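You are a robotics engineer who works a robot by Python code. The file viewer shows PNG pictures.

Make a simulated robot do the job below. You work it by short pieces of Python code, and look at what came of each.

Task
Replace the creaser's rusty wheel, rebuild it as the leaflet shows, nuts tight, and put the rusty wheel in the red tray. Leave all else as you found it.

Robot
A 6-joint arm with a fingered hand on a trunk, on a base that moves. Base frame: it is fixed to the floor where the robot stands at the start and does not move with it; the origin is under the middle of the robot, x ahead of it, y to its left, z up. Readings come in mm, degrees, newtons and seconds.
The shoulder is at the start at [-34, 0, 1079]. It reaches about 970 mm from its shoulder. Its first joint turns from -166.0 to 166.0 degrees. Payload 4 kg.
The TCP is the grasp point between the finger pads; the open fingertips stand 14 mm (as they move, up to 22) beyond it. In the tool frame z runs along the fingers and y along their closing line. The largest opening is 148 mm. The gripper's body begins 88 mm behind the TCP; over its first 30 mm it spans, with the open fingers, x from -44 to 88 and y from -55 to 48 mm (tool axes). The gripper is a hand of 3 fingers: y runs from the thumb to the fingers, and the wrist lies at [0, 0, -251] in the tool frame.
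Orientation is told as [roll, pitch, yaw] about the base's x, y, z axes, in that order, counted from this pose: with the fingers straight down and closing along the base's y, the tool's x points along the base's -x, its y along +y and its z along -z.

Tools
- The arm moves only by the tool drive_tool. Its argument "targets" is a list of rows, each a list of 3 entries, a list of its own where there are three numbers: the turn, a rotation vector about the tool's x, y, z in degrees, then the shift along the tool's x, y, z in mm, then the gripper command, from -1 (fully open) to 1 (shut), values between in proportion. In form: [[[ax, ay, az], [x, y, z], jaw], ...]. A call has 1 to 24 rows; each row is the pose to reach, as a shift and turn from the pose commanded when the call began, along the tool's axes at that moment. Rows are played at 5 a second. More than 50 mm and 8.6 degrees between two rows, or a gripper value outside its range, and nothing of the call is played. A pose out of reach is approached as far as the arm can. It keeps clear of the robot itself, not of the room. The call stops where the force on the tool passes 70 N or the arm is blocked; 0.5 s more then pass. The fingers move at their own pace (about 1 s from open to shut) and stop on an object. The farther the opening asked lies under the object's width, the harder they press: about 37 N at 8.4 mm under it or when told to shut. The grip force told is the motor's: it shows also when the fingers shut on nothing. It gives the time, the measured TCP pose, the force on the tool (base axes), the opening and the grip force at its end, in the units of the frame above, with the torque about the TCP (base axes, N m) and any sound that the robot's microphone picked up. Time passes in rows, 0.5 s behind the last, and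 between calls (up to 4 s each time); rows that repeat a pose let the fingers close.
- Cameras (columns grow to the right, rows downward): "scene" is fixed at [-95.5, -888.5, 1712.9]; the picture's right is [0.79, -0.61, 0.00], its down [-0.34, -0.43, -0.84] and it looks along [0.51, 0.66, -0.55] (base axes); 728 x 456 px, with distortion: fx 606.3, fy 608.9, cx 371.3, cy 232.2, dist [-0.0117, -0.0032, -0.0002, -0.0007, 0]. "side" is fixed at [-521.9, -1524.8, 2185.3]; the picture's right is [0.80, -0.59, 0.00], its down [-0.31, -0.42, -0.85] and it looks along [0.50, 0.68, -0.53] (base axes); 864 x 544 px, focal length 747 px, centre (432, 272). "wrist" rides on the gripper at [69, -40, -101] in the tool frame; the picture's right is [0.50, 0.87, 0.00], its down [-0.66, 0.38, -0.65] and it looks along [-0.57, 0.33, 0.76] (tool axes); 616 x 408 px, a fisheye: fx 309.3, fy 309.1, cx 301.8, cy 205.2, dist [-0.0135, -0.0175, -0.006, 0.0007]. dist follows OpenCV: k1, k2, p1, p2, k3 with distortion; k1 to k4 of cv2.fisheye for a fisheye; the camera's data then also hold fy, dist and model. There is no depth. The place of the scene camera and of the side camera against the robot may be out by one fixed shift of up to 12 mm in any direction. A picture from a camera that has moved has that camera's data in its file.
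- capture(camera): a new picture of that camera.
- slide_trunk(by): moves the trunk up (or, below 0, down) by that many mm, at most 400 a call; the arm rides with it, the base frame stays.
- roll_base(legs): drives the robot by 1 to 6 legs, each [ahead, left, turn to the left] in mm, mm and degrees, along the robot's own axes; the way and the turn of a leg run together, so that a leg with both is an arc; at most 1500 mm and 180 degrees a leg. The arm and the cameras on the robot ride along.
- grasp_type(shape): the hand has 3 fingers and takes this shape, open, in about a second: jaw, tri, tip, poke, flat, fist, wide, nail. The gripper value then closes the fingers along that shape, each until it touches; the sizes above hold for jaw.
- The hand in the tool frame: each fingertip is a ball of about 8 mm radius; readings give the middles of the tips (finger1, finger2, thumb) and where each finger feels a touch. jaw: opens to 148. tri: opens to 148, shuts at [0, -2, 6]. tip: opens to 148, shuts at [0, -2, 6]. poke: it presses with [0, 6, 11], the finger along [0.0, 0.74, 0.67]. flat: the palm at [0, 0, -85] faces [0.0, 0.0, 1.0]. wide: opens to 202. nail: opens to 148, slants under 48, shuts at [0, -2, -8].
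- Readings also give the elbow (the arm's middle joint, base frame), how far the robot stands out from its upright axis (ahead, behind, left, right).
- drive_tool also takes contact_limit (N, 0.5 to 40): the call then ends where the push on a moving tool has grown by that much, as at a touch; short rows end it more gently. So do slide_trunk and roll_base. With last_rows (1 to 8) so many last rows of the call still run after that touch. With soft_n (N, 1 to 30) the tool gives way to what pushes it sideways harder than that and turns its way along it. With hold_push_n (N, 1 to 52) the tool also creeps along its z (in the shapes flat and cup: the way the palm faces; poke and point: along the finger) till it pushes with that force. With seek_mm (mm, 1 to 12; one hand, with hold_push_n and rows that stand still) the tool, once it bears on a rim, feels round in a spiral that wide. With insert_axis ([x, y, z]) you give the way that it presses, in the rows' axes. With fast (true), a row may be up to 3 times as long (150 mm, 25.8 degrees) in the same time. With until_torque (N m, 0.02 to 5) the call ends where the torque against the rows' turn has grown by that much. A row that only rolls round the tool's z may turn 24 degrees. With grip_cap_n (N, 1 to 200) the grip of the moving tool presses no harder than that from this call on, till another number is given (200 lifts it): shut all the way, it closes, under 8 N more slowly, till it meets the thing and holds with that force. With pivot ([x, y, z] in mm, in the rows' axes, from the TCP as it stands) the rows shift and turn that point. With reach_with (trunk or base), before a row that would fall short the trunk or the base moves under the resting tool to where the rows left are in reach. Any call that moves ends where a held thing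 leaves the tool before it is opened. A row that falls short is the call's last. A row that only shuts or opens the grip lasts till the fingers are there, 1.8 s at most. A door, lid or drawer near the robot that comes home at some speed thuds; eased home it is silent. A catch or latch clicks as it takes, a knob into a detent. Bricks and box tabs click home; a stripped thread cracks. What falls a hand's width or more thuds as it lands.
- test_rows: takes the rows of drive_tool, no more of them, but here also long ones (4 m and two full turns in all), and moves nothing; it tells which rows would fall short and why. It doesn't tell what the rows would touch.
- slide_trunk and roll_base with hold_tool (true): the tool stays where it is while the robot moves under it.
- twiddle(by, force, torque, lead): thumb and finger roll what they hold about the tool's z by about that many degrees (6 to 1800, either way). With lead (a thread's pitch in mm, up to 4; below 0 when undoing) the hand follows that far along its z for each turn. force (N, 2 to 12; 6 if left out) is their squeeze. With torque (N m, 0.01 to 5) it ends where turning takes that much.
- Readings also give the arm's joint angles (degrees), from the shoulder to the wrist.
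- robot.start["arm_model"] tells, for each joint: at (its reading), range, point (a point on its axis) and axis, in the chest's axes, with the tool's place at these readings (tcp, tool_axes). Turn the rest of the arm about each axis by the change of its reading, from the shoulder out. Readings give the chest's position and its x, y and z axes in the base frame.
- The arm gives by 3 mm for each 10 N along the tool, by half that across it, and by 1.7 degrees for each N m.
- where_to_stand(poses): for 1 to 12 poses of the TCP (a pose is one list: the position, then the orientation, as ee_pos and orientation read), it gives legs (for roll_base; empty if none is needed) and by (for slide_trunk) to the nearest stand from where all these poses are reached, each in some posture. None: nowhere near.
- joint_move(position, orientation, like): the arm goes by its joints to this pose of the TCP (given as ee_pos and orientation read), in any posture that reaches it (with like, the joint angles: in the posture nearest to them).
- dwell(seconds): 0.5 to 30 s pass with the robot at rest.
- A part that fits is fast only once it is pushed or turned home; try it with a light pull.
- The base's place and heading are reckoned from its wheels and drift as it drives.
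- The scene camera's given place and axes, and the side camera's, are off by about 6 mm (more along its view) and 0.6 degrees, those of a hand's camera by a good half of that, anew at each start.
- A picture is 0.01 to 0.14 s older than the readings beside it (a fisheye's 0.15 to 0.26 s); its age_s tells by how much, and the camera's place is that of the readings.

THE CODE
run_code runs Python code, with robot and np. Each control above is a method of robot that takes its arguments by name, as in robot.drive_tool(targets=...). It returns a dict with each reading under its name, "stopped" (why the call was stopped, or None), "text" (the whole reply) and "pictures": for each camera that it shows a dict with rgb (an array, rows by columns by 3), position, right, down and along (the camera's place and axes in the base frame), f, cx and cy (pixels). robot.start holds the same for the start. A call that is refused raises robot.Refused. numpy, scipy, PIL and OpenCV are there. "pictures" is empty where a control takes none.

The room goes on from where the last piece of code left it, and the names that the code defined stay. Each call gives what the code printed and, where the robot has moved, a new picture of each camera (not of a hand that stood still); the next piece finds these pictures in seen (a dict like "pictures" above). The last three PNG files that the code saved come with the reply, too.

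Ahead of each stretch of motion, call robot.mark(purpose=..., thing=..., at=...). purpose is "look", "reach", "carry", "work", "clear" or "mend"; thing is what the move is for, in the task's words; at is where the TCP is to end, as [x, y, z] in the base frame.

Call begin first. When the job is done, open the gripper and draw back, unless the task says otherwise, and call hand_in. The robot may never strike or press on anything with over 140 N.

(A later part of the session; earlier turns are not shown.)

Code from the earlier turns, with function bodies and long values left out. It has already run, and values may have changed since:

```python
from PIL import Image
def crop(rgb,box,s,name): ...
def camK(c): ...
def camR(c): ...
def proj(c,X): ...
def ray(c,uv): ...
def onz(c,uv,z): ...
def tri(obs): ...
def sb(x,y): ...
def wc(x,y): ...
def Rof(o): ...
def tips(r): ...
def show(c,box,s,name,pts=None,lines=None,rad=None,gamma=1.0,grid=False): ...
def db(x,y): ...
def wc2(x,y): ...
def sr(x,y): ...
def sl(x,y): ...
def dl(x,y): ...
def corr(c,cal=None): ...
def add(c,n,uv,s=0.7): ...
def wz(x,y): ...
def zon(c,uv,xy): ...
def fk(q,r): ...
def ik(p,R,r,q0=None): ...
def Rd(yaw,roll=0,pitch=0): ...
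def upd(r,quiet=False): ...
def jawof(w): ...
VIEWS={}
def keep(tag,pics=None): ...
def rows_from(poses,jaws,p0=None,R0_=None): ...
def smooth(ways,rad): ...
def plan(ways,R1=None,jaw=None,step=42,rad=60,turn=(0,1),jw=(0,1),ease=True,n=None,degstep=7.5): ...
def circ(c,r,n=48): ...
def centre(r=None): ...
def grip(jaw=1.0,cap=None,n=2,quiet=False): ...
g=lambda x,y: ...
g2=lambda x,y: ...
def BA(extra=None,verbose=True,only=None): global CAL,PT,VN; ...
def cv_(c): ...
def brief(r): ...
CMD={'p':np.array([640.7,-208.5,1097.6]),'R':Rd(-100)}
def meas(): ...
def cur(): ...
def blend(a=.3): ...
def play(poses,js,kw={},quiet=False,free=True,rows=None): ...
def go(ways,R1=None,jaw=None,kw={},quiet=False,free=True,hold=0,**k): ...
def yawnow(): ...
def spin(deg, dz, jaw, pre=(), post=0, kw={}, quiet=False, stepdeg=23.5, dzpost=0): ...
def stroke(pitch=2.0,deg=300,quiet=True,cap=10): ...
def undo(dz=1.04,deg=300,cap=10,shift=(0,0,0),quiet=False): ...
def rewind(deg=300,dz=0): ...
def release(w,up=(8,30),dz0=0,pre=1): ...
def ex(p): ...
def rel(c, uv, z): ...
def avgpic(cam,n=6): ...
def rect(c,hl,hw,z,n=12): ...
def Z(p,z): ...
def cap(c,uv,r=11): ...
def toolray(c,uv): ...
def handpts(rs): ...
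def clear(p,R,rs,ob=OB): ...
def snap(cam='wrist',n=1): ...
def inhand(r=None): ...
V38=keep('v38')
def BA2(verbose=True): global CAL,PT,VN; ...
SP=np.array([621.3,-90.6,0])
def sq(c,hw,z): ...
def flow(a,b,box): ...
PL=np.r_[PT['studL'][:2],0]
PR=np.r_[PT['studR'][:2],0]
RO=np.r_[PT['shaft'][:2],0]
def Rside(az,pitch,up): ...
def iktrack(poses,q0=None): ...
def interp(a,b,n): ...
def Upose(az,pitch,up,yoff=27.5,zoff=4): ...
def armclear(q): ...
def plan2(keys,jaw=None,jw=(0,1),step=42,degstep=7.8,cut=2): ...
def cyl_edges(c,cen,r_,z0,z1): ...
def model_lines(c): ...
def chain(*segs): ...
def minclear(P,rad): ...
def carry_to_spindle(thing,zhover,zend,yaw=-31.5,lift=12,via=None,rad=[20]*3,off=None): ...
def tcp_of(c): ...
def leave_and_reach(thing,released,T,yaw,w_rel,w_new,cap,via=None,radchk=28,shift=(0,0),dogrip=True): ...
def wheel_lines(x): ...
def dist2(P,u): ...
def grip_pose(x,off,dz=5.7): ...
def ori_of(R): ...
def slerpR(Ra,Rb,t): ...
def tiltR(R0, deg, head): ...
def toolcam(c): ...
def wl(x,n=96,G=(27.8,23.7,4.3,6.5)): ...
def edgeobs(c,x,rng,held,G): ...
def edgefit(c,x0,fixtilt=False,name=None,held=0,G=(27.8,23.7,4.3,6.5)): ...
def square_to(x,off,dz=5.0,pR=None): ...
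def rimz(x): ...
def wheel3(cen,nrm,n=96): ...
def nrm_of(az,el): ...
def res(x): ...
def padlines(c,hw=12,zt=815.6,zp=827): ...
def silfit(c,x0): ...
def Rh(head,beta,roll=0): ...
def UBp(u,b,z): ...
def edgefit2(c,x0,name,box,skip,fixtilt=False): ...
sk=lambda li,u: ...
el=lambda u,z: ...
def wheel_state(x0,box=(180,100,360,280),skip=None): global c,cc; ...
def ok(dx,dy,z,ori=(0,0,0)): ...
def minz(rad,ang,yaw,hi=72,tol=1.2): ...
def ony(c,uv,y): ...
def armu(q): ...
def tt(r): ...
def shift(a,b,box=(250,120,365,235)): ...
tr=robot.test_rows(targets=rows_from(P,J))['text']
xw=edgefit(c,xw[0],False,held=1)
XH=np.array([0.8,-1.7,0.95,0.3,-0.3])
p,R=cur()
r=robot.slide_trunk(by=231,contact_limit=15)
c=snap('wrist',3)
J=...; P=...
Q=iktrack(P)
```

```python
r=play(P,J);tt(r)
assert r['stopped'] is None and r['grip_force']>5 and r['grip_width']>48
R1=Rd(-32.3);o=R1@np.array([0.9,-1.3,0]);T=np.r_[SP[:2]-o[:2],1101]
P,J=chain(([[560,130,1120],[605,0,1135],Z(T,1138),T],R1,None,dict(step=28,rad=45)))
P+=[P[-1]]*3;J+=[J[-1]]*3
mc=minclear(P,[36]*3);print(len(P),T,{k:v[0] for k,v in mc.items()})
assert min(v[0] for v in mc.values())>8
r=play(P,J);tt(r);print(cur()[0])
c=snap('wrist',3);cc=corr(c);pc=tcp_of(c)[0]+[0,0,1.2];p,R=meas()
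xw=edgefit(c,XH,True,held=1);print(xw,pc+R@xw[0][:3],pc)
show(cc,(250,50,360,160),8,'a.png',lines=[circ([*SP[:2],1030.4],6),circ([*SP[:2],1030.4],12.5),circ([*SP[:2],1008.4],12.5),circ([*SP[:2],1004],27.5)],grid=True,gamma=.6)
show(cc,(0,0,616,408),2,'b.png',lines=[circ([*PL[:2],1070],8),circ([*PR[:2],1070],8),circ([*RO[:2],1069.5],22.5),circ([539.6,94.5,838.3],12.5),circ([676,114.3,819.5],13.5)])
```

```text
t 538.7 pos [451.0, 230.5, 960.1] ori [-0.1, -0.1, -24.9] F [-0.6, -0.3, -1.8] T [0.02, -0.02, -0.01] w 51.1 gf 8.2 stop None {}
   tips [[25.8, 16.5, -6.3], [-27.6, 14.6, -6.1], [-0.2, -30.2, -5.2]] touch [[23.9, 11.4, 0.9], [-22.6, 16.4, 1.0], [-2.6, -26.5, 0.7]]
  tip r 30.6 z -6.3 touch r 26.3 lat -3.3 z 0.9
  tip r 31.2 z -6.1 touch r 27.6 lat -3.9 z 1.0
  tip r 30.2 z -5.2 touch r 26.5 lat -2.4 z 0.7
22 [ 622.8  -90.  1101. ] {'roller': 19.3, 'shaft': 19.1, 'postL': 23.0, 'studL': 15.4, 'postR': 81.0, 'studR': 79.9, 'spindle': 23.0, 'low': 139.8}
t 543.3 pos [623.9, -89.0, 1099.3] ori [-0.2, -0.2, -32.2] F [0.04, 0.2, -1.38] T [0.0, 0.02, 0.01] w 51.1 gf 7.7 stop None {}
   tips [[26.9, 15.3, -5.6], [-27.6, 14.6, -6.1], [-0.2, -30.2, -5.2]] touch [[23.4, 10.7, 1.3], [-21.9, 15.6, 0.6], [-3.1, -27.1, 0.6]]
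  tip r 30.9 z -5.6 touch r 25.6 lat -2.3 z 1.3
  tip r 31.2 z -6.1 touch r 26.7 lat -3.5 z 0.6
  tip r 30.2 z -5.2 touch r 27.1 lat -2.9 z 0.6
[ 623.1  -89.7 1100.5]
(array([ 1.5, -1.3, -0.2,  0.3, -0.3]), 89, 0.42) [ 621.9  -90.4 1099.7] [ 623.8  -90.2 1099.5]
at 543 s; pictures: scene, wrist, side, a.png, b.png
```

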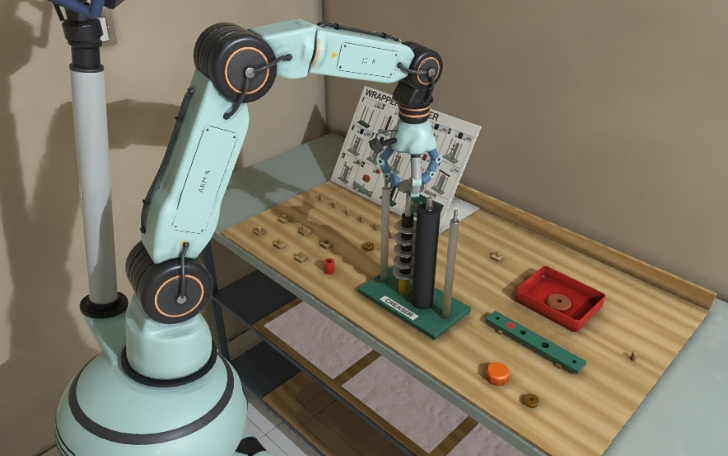

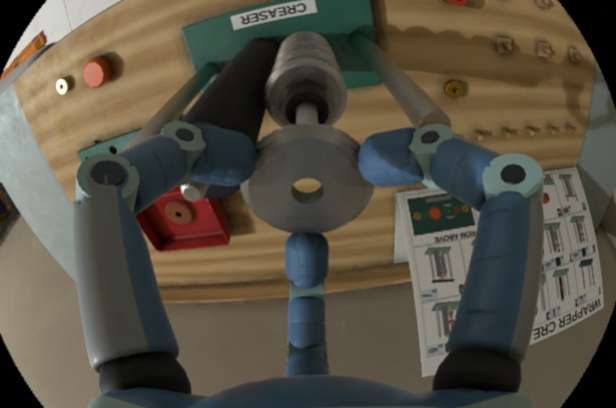

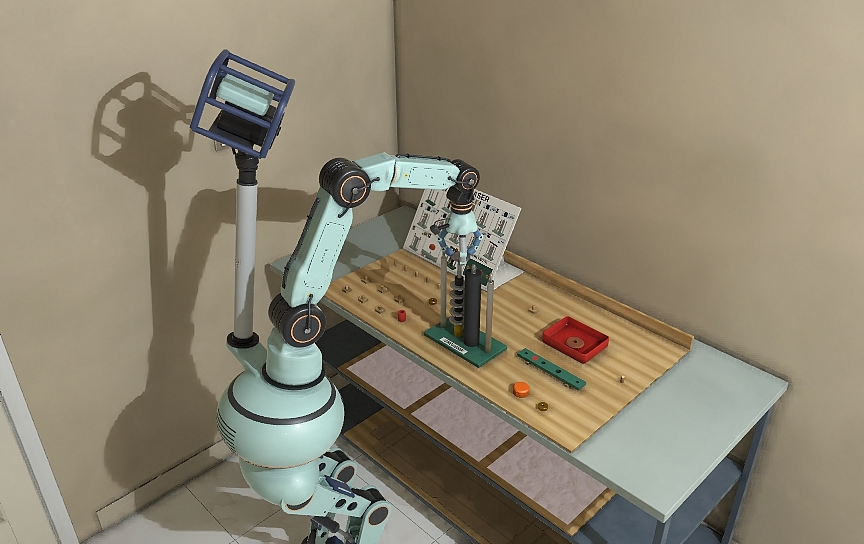

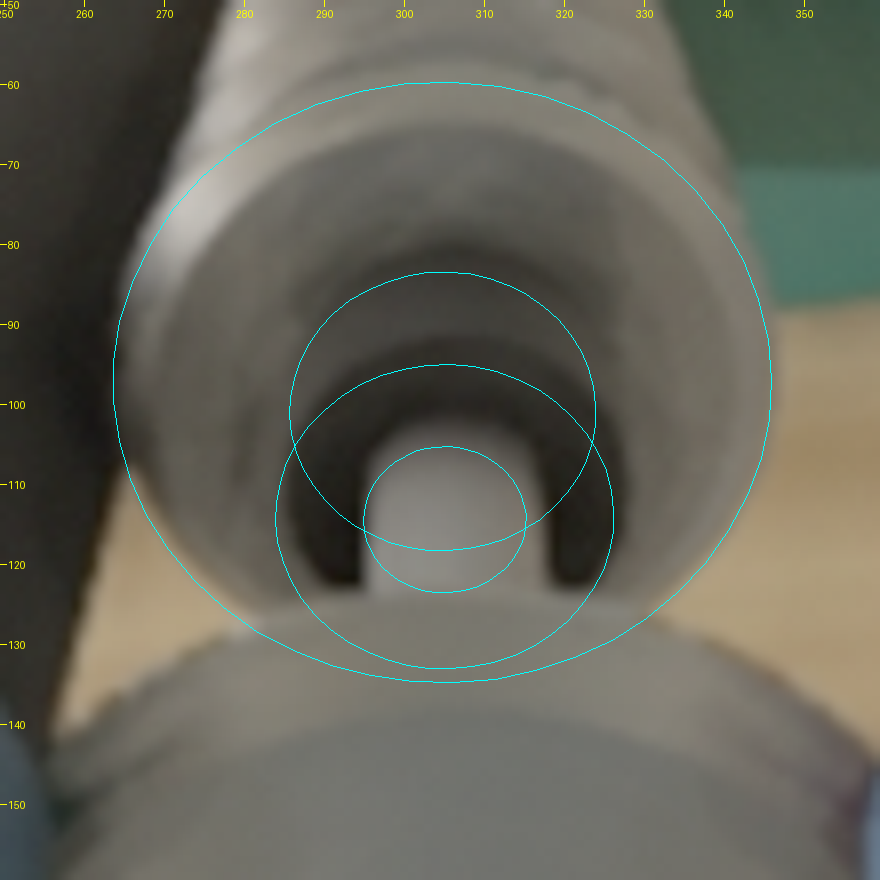

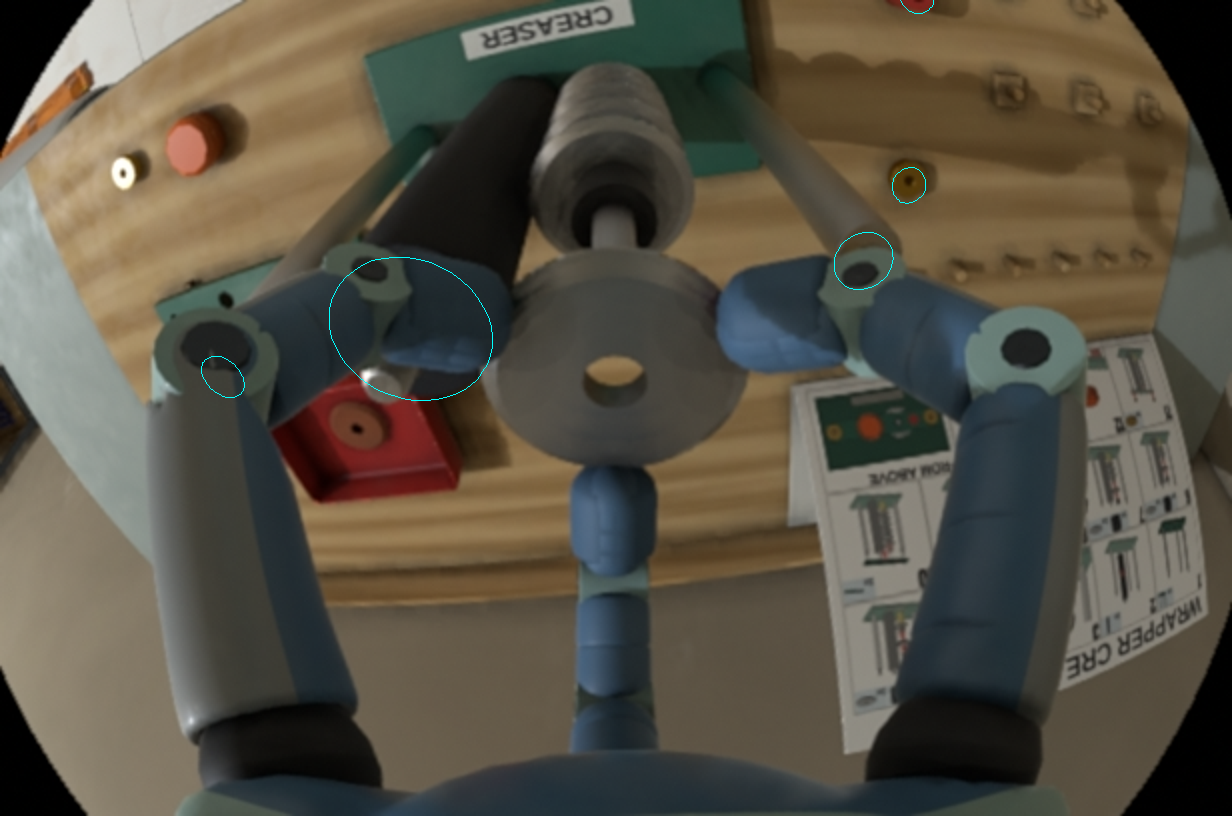

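```python
p,R=cur();G=p[:2]+[-2.6,0.6]
for yw in (-31.5,-32.5,-33.5): print(yw,{k:v[0] for k,v in clear(np.array([SP[0]+1.6,SP[1]+.4,1040]),Rd(yw),[36]*3).items()})
P,J=chain(([np.r_[G,1094],np.r_[G,1072]],None,None,dict(step=4,ease=False,rad=2)),([np.r_[G,1038]],None,None,dict(step=7,ease=False)))
r=play(P,J,kw={'contact_limit':4});tt(r)
print(cur()[0])
```

```text
-31.5 {'roller': 0.4, 'shaft': 17.5, 'postL': 1.3, 'studL': 3.7, 'postR': 64.2, 'studR': 67.6, 'spindle': 19.8, 'low': 78.9}
-32.5 {'roller': 1.2, 'shaft': 18.3, 'postL': 0.4, 'studL': 2.7, 'postR': 65.2, 'studR': 68.6, 'spindle': 19.8, 'low': 78.9}
-33.5 {'roller': 2.0, 'shaft': 19.2, 'postL': -0.5, 'studL': 1.6, 'postR': 66.1, 'studR': 69.6, 'spindle': 19.8, 'low': 78.9}
t 546.6 pos [620.8, -89.2, 1037.9] ori [-0.2, -0.1, -32.2] F [0.8, -1.6, -0.3] T [-0.01, 0.02, -0.01] w 51.1 gf 8.5 stop None {}
   tips [[27.1, 15.5, -6.1], [-27.2, 16.3, -5.7], [-0.3, -31.6, -8.1]] touch [[25.0, 10.6, 1.3], [-22.2, 16.1, 1.1], [-2.8, -26.1, -0.2]]
  tip r 31.2 z -6.1 touch r 27.0 lat -3.2 z 1.3
  tip r 31.7 z -5.7 touch r 27.3 lat -2.4 z 1.1
  tip r 31.6 z -8.1 touch r 26.1 lat -2.6 z -0.2
[ 620.6  -89.1 1038. ]
at 547 s; pictures: scene, wrist, side
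```

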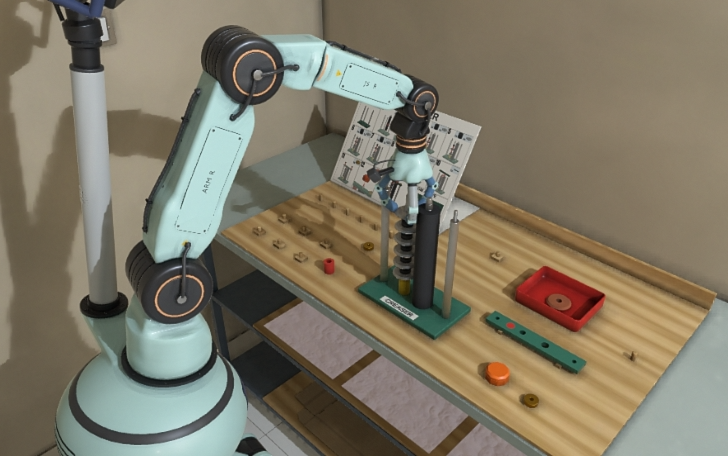

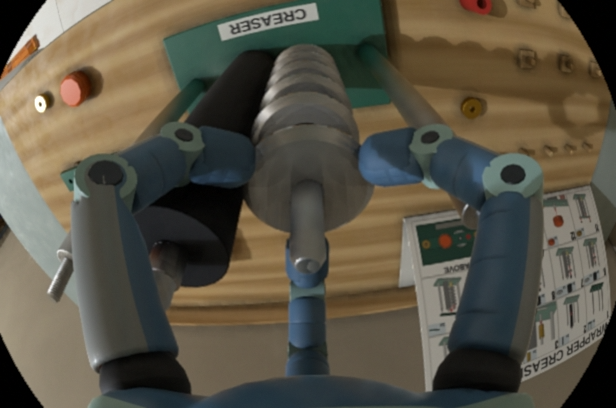

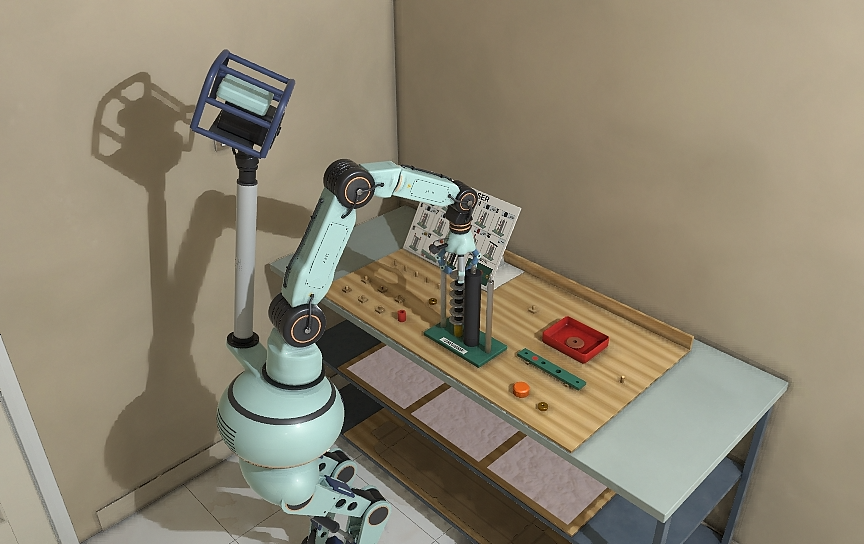

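```python
import inspect
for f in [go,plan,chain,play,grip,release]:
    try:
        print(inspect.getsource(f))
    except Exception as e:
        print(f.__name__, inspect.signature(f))
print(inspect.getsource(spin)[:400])
w=snap('wrist',3);s=snap('scene',3)
show(w,(0,0,616,408),2,'w.png');show(s,(0,0,728,456),2,'s.png')
```

```text
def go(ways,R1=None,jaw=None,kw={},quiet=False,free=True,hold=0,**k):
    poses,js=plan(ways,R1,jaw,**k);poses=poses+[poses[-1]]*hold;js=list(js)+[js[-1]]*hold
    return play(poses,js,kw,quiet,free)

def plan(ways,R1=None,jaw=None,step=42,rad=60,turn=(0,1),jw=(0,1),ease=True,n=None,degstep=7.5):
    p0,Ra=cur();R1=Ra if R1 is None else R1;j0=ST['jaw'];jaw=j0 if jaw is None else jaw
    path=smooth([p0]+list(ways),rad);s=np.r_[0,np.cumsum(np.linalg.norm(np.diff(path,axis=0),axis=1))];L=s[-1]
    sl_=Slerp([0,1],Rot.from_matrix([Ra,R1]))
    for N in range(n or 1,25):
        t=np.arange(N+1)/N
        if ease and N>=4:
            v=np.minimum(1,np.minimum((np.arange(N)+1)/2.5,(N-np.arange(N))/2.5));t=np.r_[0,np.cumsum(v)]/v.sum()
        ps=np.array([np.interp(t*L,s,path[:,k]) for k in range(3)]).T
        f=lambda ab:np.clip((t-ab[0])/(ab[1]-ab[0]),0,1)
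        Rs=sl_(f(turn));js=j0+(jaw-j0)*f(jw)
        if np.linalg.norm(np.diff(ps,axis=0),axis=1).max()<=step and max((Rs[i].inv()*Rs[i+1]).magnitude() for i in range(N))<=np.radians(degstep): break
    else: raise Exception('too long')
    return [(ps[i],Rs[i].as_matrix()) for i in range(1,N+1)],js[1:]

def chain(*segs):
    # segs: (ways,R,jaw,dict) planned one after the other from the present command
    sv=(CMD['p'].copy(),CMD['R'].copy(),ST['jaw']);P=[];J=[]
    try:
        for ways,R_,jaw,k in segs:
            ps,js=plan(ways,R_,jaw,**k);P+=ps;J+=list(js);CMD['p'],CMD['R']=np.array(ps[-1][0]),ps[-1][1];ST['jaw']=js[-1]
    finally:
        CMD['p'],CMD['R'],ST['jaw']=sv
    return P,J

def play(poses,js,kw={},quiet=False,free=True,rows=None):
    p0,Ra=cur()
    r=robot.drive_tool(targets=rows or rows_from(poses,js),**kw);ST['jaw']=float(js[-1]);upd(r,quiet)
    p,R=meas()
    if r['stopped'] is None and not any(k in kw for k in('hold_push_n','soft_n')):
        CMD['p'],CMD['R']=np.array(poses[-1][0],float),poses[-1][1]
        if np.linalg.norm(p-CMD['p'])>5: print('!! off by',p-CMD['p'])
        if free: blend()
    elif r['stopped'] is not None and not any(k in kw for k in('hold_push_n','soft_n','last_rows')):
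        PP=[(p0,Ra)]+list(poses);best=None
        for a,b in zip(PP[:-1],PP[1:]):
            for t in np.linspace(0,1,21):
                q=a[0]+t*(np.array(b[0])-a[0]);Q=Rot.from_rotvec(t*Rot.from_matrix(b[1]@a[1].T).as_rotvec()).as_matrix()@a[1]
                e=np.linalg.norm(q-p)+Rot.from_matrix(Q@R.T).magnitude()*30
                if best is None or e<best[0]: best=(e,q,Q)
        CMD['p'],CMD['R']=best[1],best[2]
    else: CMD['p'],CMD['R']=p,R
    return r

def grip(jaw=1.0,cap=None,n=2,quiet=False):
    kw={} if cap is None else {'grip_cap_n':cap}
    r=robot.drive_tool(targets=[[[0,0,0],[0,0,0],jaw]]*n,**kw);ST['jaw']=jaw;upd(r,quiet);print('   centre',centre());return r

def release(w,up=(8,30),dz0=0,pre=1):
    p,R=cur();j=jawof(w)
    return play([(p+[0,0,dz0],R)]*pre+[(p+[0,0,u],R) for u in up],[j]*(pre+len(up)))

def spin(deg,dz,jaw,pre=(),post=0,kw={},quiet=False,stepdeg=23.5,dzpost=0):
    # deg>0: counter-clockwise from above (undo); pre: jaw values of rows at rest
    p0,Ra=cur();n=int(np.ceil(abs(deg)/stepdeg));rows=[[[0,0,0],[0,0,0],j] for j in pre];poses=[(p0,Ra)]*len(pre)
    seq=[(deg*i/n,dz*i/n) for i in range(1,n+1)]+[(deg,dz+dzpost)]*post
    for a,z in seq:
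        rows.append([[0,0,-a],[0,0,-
at 547 s; pictures: w.png, s.png
```

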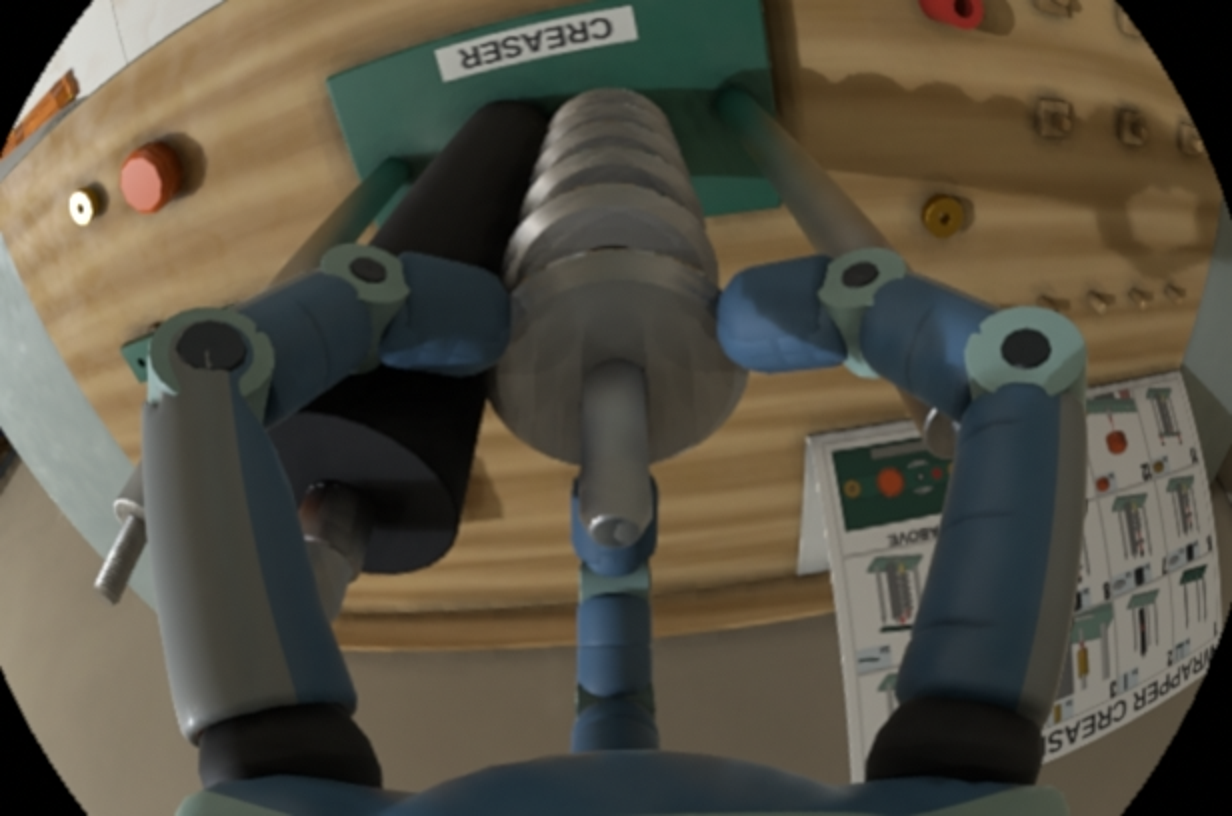

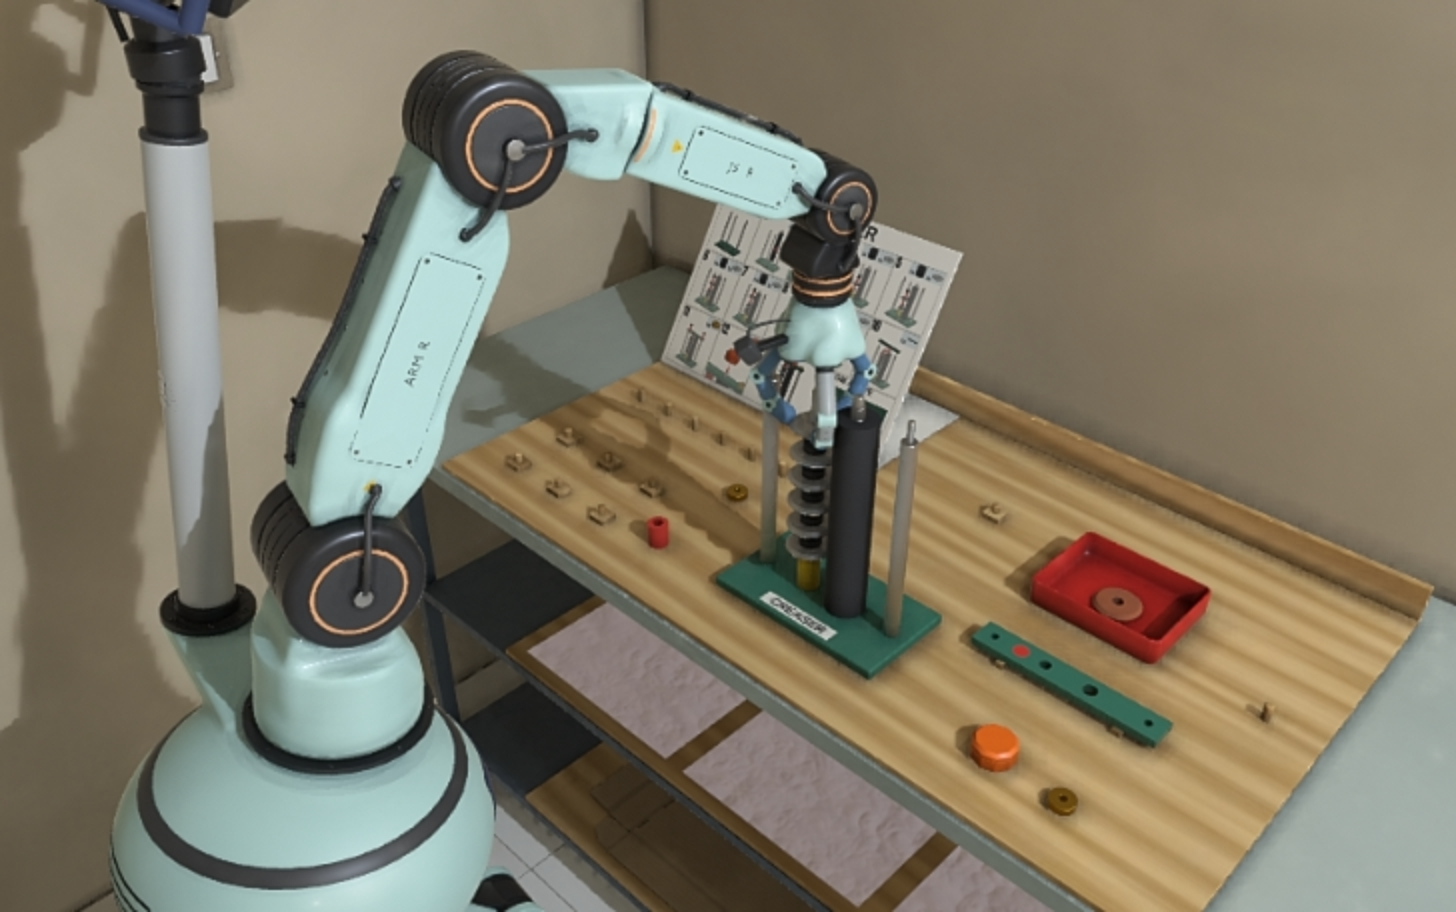

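```python
p,R=cur()
robot.mark(purpose="carry",thing="wheel",at=[float(p[0]),float(p[1]),1036.3])
r=play([(p+[0,0,-1.7],R)],[1.0],free=False)
p,R=cur();q=p+[-2.5,0.5,0]
robot.mark(purpose="clear",thing="wheel",at=[float(q[0]),float(q[1]),1142.0])
j=jawof(62)
P=[(p+[-.7,0,0.5],R),(p+[-1.5,.3,8],R),(q+[0,0,24],R),(q+[0,0,54],R),(q+[0,0,86],R),(Z(q,1142),R)]
r=play(P,[j]*len(P))
```

```text
t 547.0 pos [619.9, -88.4, 1036.1] ori [-0.2, -0.1, -32.2] F [-0.8, -1.2, -0.6] T [0.0, -0.03, 0.01] w 51.1 gf 7.9 stop None {}
   tips [[26.9, 13.9, -6.0], [-27.2, 15.0, -6.2], [-0.3, -31.6, -8.1]] touch [[23.9, 11.0, 1.1], [-22.0, 14.6, 0.6], [-2.8, -26.8, -0.5]]
t 549.5 pos [618.8, -89.9, 1143.4] ori [-0.2, -0.2, -32.2] F [-0.1, 0.0, 0.0] T [-0.05, -0.03, 0.02] w 61.7 gf 0.0 stop None {}
   tips [[32.9, 19.4, -0.1], [-33.5, 18.8, -0.6], [-0.9, -39.4, 0.4]] touch None
at 549 s; pictures: scene, wrist, side
```

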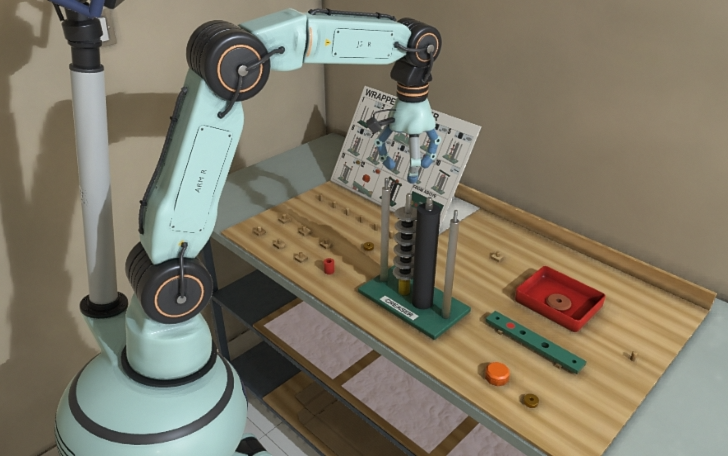

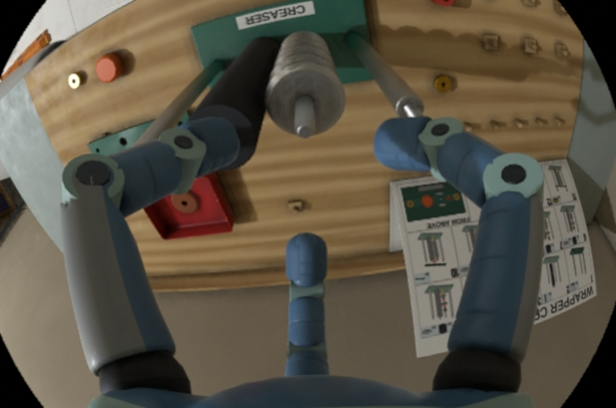

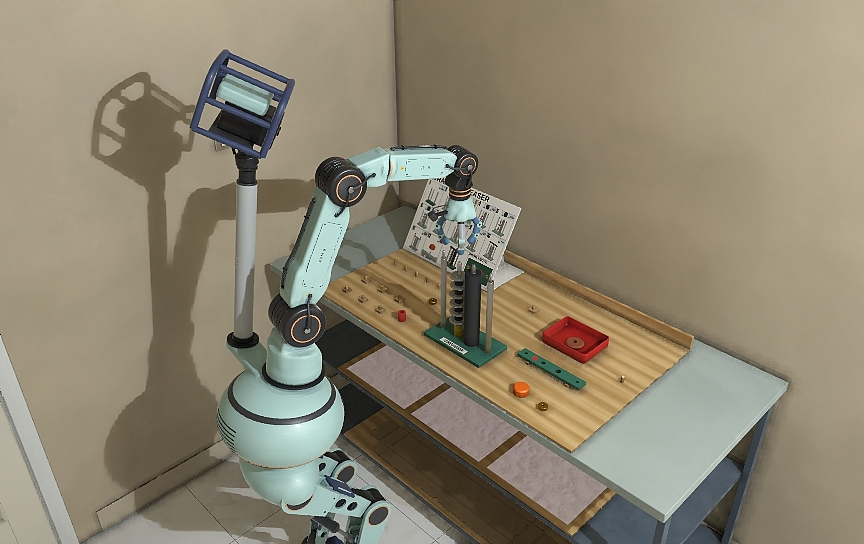

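```python
w=snap('wrist',3);s=snap('scene',4);sd=snap('side',3)
print(list(VIEWS.keys()))
def cat(ims,name):
    H_=max(i.height for i in ims);W_=sum(i.width for i in ims);o=Image.new('RGB',(W_,H_));x=0
    for i in ims:o.paste(i,(x,0));x+=i.width
    o.save(name)
a=show(s,(370,160,470,330),6,'tmp.png')
k38=[k for k in VIEWS if '38' in str(k)]
print(k38)
b=show(VIEWS[k38[0]]['scene'] if k38 else V38['scene'],(370,160,470,330),6,'tmp.png')
S0=dict(robot.start['pictures']['scene']);S0['name']='scene'
c=show(S0,(370,160,470,330),6,'tmp.png')
cat([a,b,c],'cmp.png')
wc=corr(w)
show(wc,(200,10,460,180),5,'w.png',lines=[circ([619.4,-89.9,1034.8],27),circ([619.4,-89.9,1081.6],3.75),circ([609.8,-27.6,1092],4),circ([609.8,-27.6,1070],8.5)])
print(tcp_of(w)[0],CMD['p'])
```

```text
['v1', 'v2', 'v3', 'v4', 'v4b', 'v5', 'v6', 'v7', 'v8', 'v9', 'v10', 'v11', 'v12', 'v13', 'v14', 'v15', 'v16', 'v17', 'v18', 'v19', 'v20', 'v21', 'v22', 'v23', 'v24', 'v25', 'v26', 'v27', 'v28', 'v29', 'v30', 'v31', 'v32', 'v33', 'v34', 'v35', 'v36', 'v37', 'v38', 'v39', 'v42', 'v43', 'v44', 'v45', 'v46', 'v47', 'v48', 'v49', 'v50', 'v51', 'v52', 'v53', 'v54', 'v55', 'v56', 'v57', 'v58', 'v59', 'N1', 'T1', 'T2', 'T3', 'E1', 'F1']
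['v38']
[ 620.   -89.5 1142.1] [ 618.3  -89.  1142.4]
at 549 s; pictures: tmp.png, cmp.png, w.png
```

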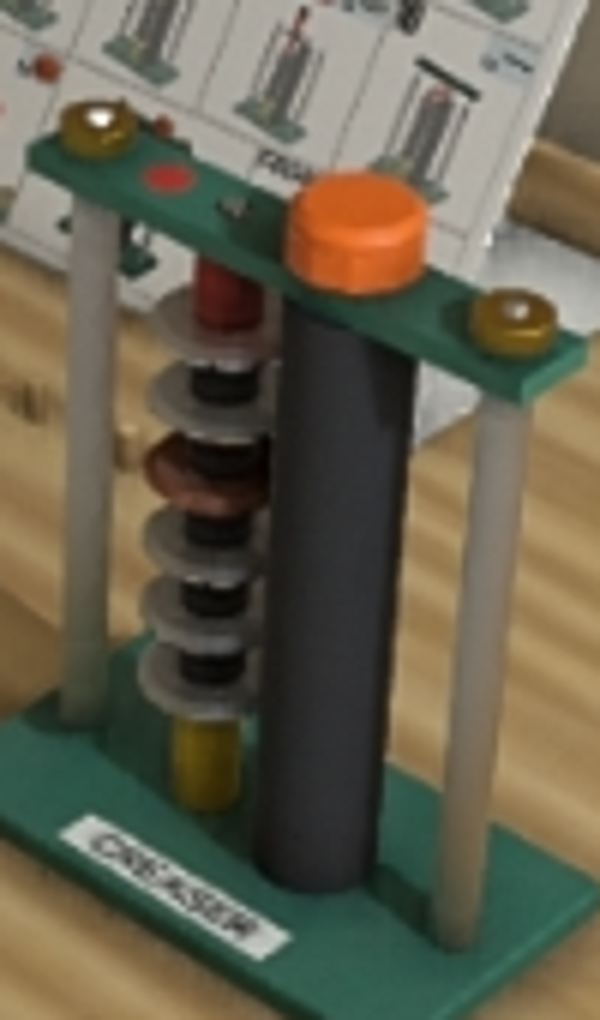

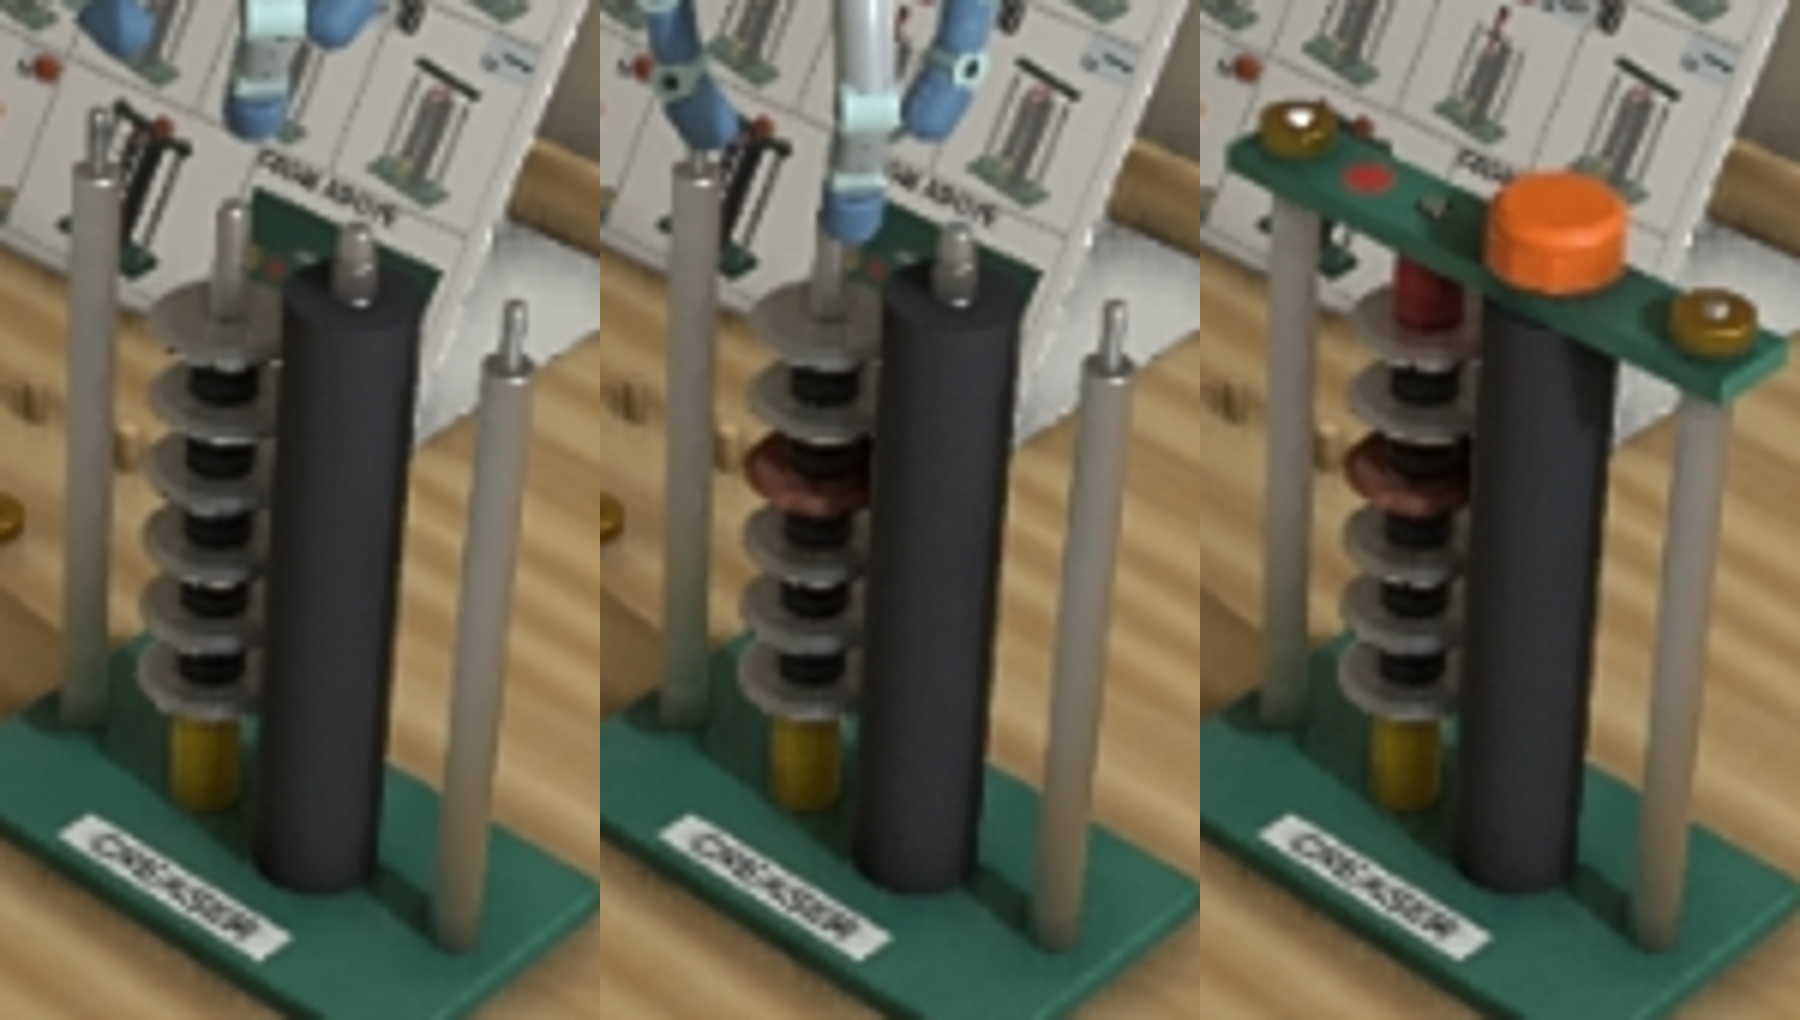

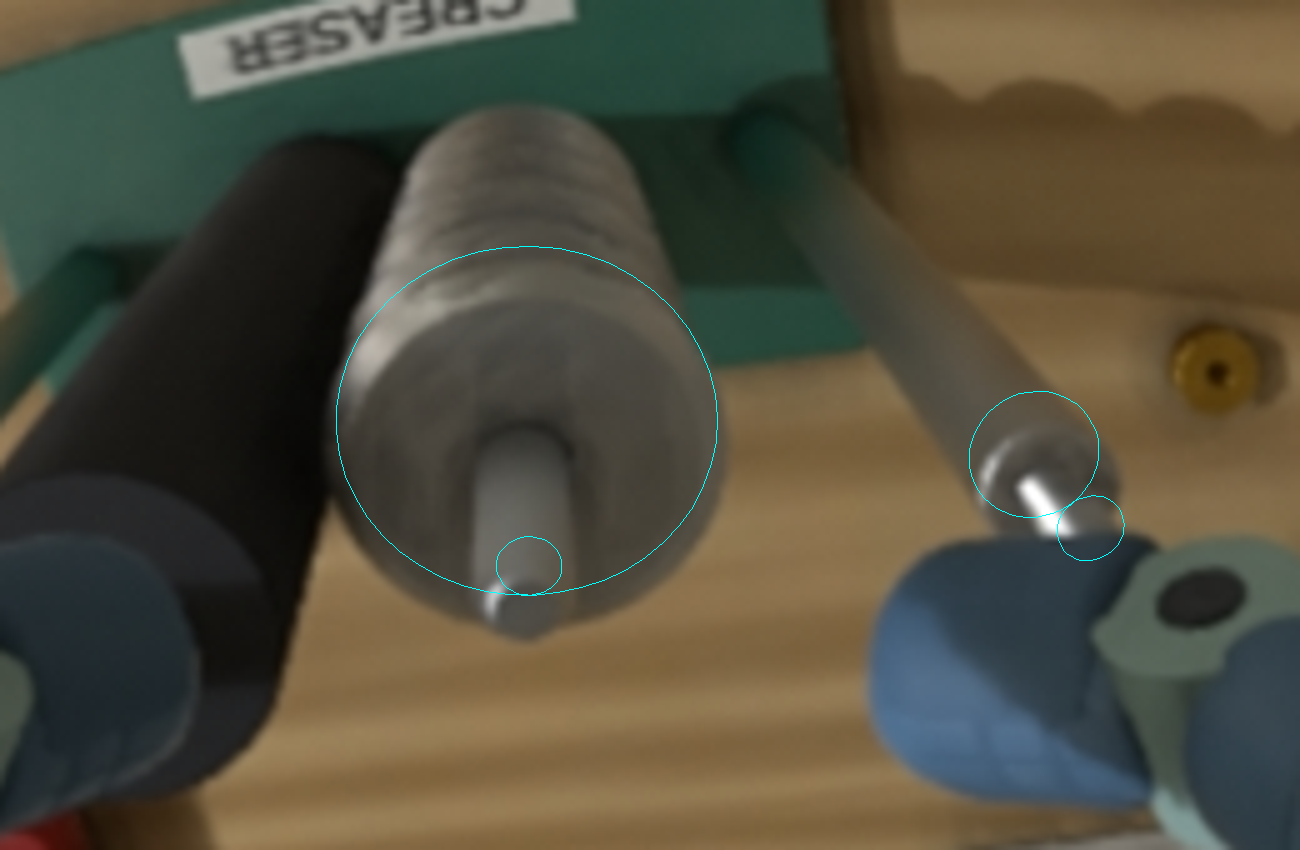

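```python
for n in ['RED0','RED1','BAR0','BAR1','NUTL1','NUTR1','KNOB0','KNOB1','KNOBC1','POSTL','POSTLC','POSTR','A0','A1','B0','B1']:
    print(n,globals()[n])
for k in ['v37','v38','v39']:
    r_=VIEWS[k]['wrist']['r'];print(k,r_['ee_pos'],r_['orientation'],r_['fingertips'],inhand(r_))
sc_=corr(s);sdc=corr(sd)
show(sc_,(305,245,355,285),12,'s.png',lines=[circ([539.6,94.5,838.3],12.5),circ([539.6,94.5,809.3],12.5)])
show(VIEWS['v38']['wrist'],(0,0,616,408),2,'w38.png')
show(VIEWS['v37']['wrist'],(0,0,616,408),2,'w37.png')
```

```text
ray([[-0.9,  0.5, -0. ],
       [ 0.5,  0.9, -0. ],
       [ 0. , -0. , -1. ]])), {'stopped': None, 'text': "clock: 266.9\nee_pos: [618.2, -90.7, 1026.5]\norientation: [-0.1, -0.1, -31.5]\nforce: [-0.2, -0.4, 1.2]\nmean force: [-0.11, 0.07, -0.06]\ntorque: [-0.02, 0.05, 0.0]\ngrip_width: 18.8\ngrip_force: 7.2\nshape: jaw\nfingertips: [[14.4, 7.0, 5.9], [-17.2, 12.1, 5.8], [-0.4, -15.3, 6.3]]\ntouch: [[9.5, 5.0, 6.0], [-12.6, 9.5, 6.0], [-2.3, -10.4, 6.3]]\njoint angles: [2.5, 3.1, 0.0, 110.8, 0.4, 56.5, -60.8]\nelbow: [309.6, -77.6, 1433.3]\njoints allow a turn about the tool's z of: [230.0, -110.0]\ntrunk travel left (down, up): [-232.0, 85.0]\nrobot x, y, heading: [223.5, -75.3, 0.4]\nstands out: [456.0, 300.0, 369.0, 260.0]\nchest position: [161.9, -75.4, 1084.5]\nchest axes: [[0.9862, 0.0061, -0.1653], [-0.0061, 1.0, 0.0], [0.1653, 0.001, 0.9863]]", 'clock': 266.9, 'ee_pos': [618.2, -90.7, 1026.5], 'orientation': [-0.1, -0.1, -31.5], 'force': [-0.2, -0.4, 1.2], 'mean force': [-0.11, 0.07, -0.06], 'torque': [-0.02, 0.05, 0.0], 'grip_width': 18.8, 'grip_force': 7.2, 'shape': 'jaw', 'fingertips': [[14.4, 7.0, 5.9], [-17.2, 12.1, 5.8], [-0.4, -15.3, 6.3]], 'touch': [[9.5, 5.0, 6.0], [-12.6, 9.5, 6.0], [-2.3, -10.4, 6.3]], 'joint angles':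 [2.5, 3.1, 0.0, 110.8, 0.4, 56.5, -60.8], 'elbow': [309.6, -77.6, 1433.3], "joints allow a turn about the tool's z of": [230.0, -110.0], 'trunk travel left (down, up)': [-232.0, 85.0], 'robot x, y, heading': [223.5, -75.3, 0.4], 'stands out': [456.0, 300.0, 369.0, 260.0], 'chest position': [161.9, -75.4, 1084.5], 'chest axes': [[0.9862, 0.0061, -0.1653], [-0.0061, 1.0, 0.0], [0.1653, 0.001, 0.9863]], 'pictures': {}})
A1 ((array([606.8, 105. , 827.6]), array([[-0.9,  0.5, -0. ],
       [ 0.5,  0.9, -0. ],
       [ 0. , -0. , -1. ]])), array([610.9, 104.7, 822.4]), {'stopped': "stopped in row 8: the force on the tool changed by as much as was asked; the commanded pose now lies on the row's line, as far along as the tool got", 'text': "clock: 275.9\nee_pos: [607.8, 105.6, 827.6]\norientation: [0.0, -0.1, -31.5]\nforce: [-0.6, 0.3, 0.9]\ntorque: [0.03, 0.0, 0.02]\ngrip_width: 20.3\ngrip_force: 10.3\nshape: jaw\nfingertips: [[12.5, 7.8, 5.5], [-17.0, 10.7, 5.2], [0.0, -16.0, 4.8]]\ntouch: [[8.3, 7.2, 5.1], [-13.0, 8.7, 4.8], [-1.2, -10.3, 5.1]]\njoint angles: [-23.3, 27.3, 0.0, 114.3, -7.7, 29.8, -28.3]\nelbow: [427.4, 8.6, 1360.2]\njoints allow a turn about the tool's z of: [200.0, -140.0]\ntrunk travel left (down, up): [-232.0, 85.0]\nrobot x, y, heading: [223.5, -75.3, 0.4]\nstands out: [447.0, 300.0, 369.0, 260.0]\nchest position: [161.9, -75.4, 1084.4]\nchest axes: [[0.9862, 0.0061, -0.1653], [-0.0061, 1.0, 0.0], [0.1653, 0.001, 0.9863]]\nstopped in row 8: the force on the tool changed by as much as was asked; the commanded pose now lies on the row's line, as far along as the tool got", 'clock': 275.9, 'ee_pos': [607.8, 105.6, 827.6], 'orientation': [0.0, -0.1, -31.5], 'force': [-0.6, 0.3, 0.9], 'torque': [0.03, 0.0, 0.02], 'grip_width': 20.3, 'grip_force': 10.3, 'shape':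 'jaw', 'fingertips': [[12.5, 7.8, 5.5], [-17.0, 10.7, 5.2], [0.0, -16.0, 4.8]], 'touch': [[8.3, 7.2, 5.1], [-13.0, 8.7, 4.8], [-1.2, -10.3, 5.1]], 'joint angles': [-23.3, 27.3, 0.0, 114.3, -7.7, 29.8, -28.3], 'elbow': [427.4, 8.6, 1360.2], "joints allow a turn about the tool's z of": [200.0, -140.0], 'trunk travel left (down, up)': [-232.0, 85.0], 'robot x, y, heading': [223.5, -75.3, 0.4], 'stands out': [447.0, 300.0, 369.0, 260.0], 'chest position': [161.9, -75.4, 1084.4], 'chest axes': [[0.9862, 0.0061, -0.1653], [-0.0061, 1.0, 0.0], [0.1653, 0.001, 0.9863]], 'stopped in row 8': "the force on the tool changed by as much as was asked; the commanded pose now lies on the row's line, as far along as the tool got", 'pictures': {}})
B0 ((array([ 617. ,  -91.1, 1000.8]), array([[-0.8,  0.5, -0. ],
       [ 0.5,  0.8,  0. ],
       [ 0. ,  0. , -1. ]])), {'stopped': None, 'text': "clock: 312.1\nee_pos: [619.2, -92.4, 999.5]\norientation: [0.2, 0.1, -31.9]\nforce: [2.1, 0.8, 0.0]\nmean force: [0.61, 0.01, 0.24]\ntorque: [-0.01, -0.04, 0.01]\ngrip_width: 20.0\ngrip_force: 6.8\nshape: jaw\nfingertips: [[14.4, 7.1, 6.1], [-17.1, 10.3, 6.6], [0.6, -17.8, 5.9]]\ntouch: [[9.2, 4.4, 5.5], [-11.2, 8.8, 5.9], [-2.6, -12.6, 6.3]]\njoint angles: [2.7, 5.3, 0.0, 112.9, 0.7, 52.3, -60.8]\nelbow: [322.7, -80.4, 1431.8]\njoints allow a turn about the tool's z of: [230.0, -110.0]\ntrunk travel left (down, up): [-232.0, 85.0]\nrobot x, y, heading: [223.5, -75.3, 0.4]\nstands out: [456.0, 300.0, 369.0, 260.0]\nchest position: [162.1, -75.4, 1084.5]\nchest axes: [[0.9862, 0.0061, -0.1655], [-0.0062, 1.0, 0.0], [0.1654, 0.0011, 0.9862]]", 'clock': 312.1, 'ee_pos': [619.2, -92.4, 999.5], 'orientation': [0.2, 0.1, -31.9], 'force': [2.1, 0.8, 0.0], 'mean force': [0.61, 0.01, 0.24], 'torque': [-0.01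, -0.04, 0.01], 'grip_width': 20.0, 'grip_force': 6.8, 'shape': 'jaw', 'fingertips': [[14.4, 7.1, 6.1], [-17.1, 10.3, 6.6], [0.6, -17.8, 5.9]], 'touch': [[9.2, 4.4, 5.5], [-11.2, 8.8, 5.9], [-2.6, -12.6, 6.3]], 'joint angles': [2.7, 5.3, 0.0, 112.9, 0.7, 52.3, -60.8], 'elbow': [322.7, -80.4, 1431.8], "joints allow a turn about the tool's z of": [230.0, -110.0], 'trunk travel left (down, up)': [-232.0, 85.0], 'robot x, y, heading': [223.5, -75.3, 0.4], 'stands out': [456.0, 300.0, 369.0, 260.0], 'chest position': [162.1, -75.4, 1084.5], 'chest axes': [[0.9862, 0.0061, -0.1655], [-0.0062, 1.0, 0.0], [0.1654, 0.0011, 0.9862]], 'pictures': {}})
B1 ((array([675.1, 200.1, 831.9]), array([[-0.8,  0.5, -0. ],
       [ 0.5,  0.8,  0. ],
       [ 0. ,  0. , -1. ]])), array([675.9, 197.8, 826. ]), {'stopped': "stopped in row 8: the force on the tool changed by as much as was asked; the commanded pose now lies on the row's line, as far along as the tool got", 'text': "clock: 322.4\nee_pos: [674.0, 198.3, 831.9]\norientation: [0.2, 0.1, -31.9]\nforce: [-0.1, -0.2, 0.7]\ntorque: [-0.03, -0.01, -0.01]\ngrip_width: 20.0\ngrip_force: 8.7\nshape: jaw\nfingertips: [[13.6, 8.3, 6.1], [-16.8, 9.4, 5.8], [-0.2, -16.7, 5.7]]\ntouch: [[9.1, 6.9, 5.5], [-12.6, 7.9, 6.1], [-2.2, -10.8, 5.2]]\njoint angles: [-29.5, 37.9, 0.0, 91.5, -6.8, 42.5, -23.5]\nelbow: [460.5, 51.4, 1308.8]\njoints allow a turn about the tool's z of: [190.0, -150.0]\ntrunk travel left (down, up): [-232.0, 85.0]\nrobot x, y, heading: [223.5, -75.3, 0.4]\nstands out: [514.0, 300.0, 369.0, 260.0]\nchest position: [161.9, -75.5, 1084.4]\nchest axes: [[0.9862, 0.0061, -0.1652], [-0.0061, 1.0, 0.0], [0.1652, 0.001, 0.9863]]\nstopped in row 8: the force on the tool changed by as much as was asked; the commanded pose now lies on the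 row's line, as far along as the tool got", 'clock': 322.4, 'ee_pos': [674.0, 198.3, 831.9], 'orientation': [0.2, 0.1, -31.9], 'force': [-0.1, -0.2, 0.7], 'torque': [-0.03, -0.01, -0.01], 'grip_width': 20.0, 'grip_force': 8.7, 'shape': 'jaw', 'fingertips': [[13.6, 8.3, 6.1], [-16.8, 9.4, 5.8], [-0.2, -16.7, 5.7]], 'touch': [[9.1, 6.9, 5.5], [-12.6, 7.9, 6.1], [-2.2, -10.8, 5.2]], 'joint angles': [-29.5, 37.9, 0.0, 91.5, -6.8, 42.5, -23.5], 'elbow': [460.5, 51.4, 1308.8], "joints allow a turn about the tool's z of": [190.0, -150.0], 'trunk travel left (down, up)': [-232.0, 85.0], 'robot x, y, heading': [223.5, -75.3, 0.4], 'stands out': [514.0, 300.0, 369.0, 260.0], 'chest position': [161.9, -75.5, 1084.4], 'chest axes': [[0.9862, 0.0061, -0.1652], [-0.0061, 1.0, 0.0], [0.1652, 0.001, 0.9863]], 'stopped in row 8': "the force on the tool changed by as much as was asked; the commanded pose now lies on the row's line, as far along as the tool got", 'pictures': {}})
v37 [535.1, 94.7, 831.5] [-0.3, 0.0, -31.2] [[12.5, 7.2, 6.8], [-19.0, 10.6, 6.2], [-0.3, -14.6, 6.2]] [-4.   2.2  6.4]
v38 [618.3, -92.7, 1111.1] [0.0, 0.0, -31.5] [[36.1, 20.5, 5.5], [-35.7, 21.0, 5.7], [1.4, -42.0, 5.7]] [ 0.1 -0.4  5.6]
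v39 [618.2, -92.2, 1039.5] [0.0, 0.0, -31.5] [[26.4, 15.5, 5.4], [-31.1, 18.3, 5.0], [0.6, -29.7, 5.8]] [-3.1  2.4  5.4]
at 549 s; pictures: s.png, w38.png, w37.png
```

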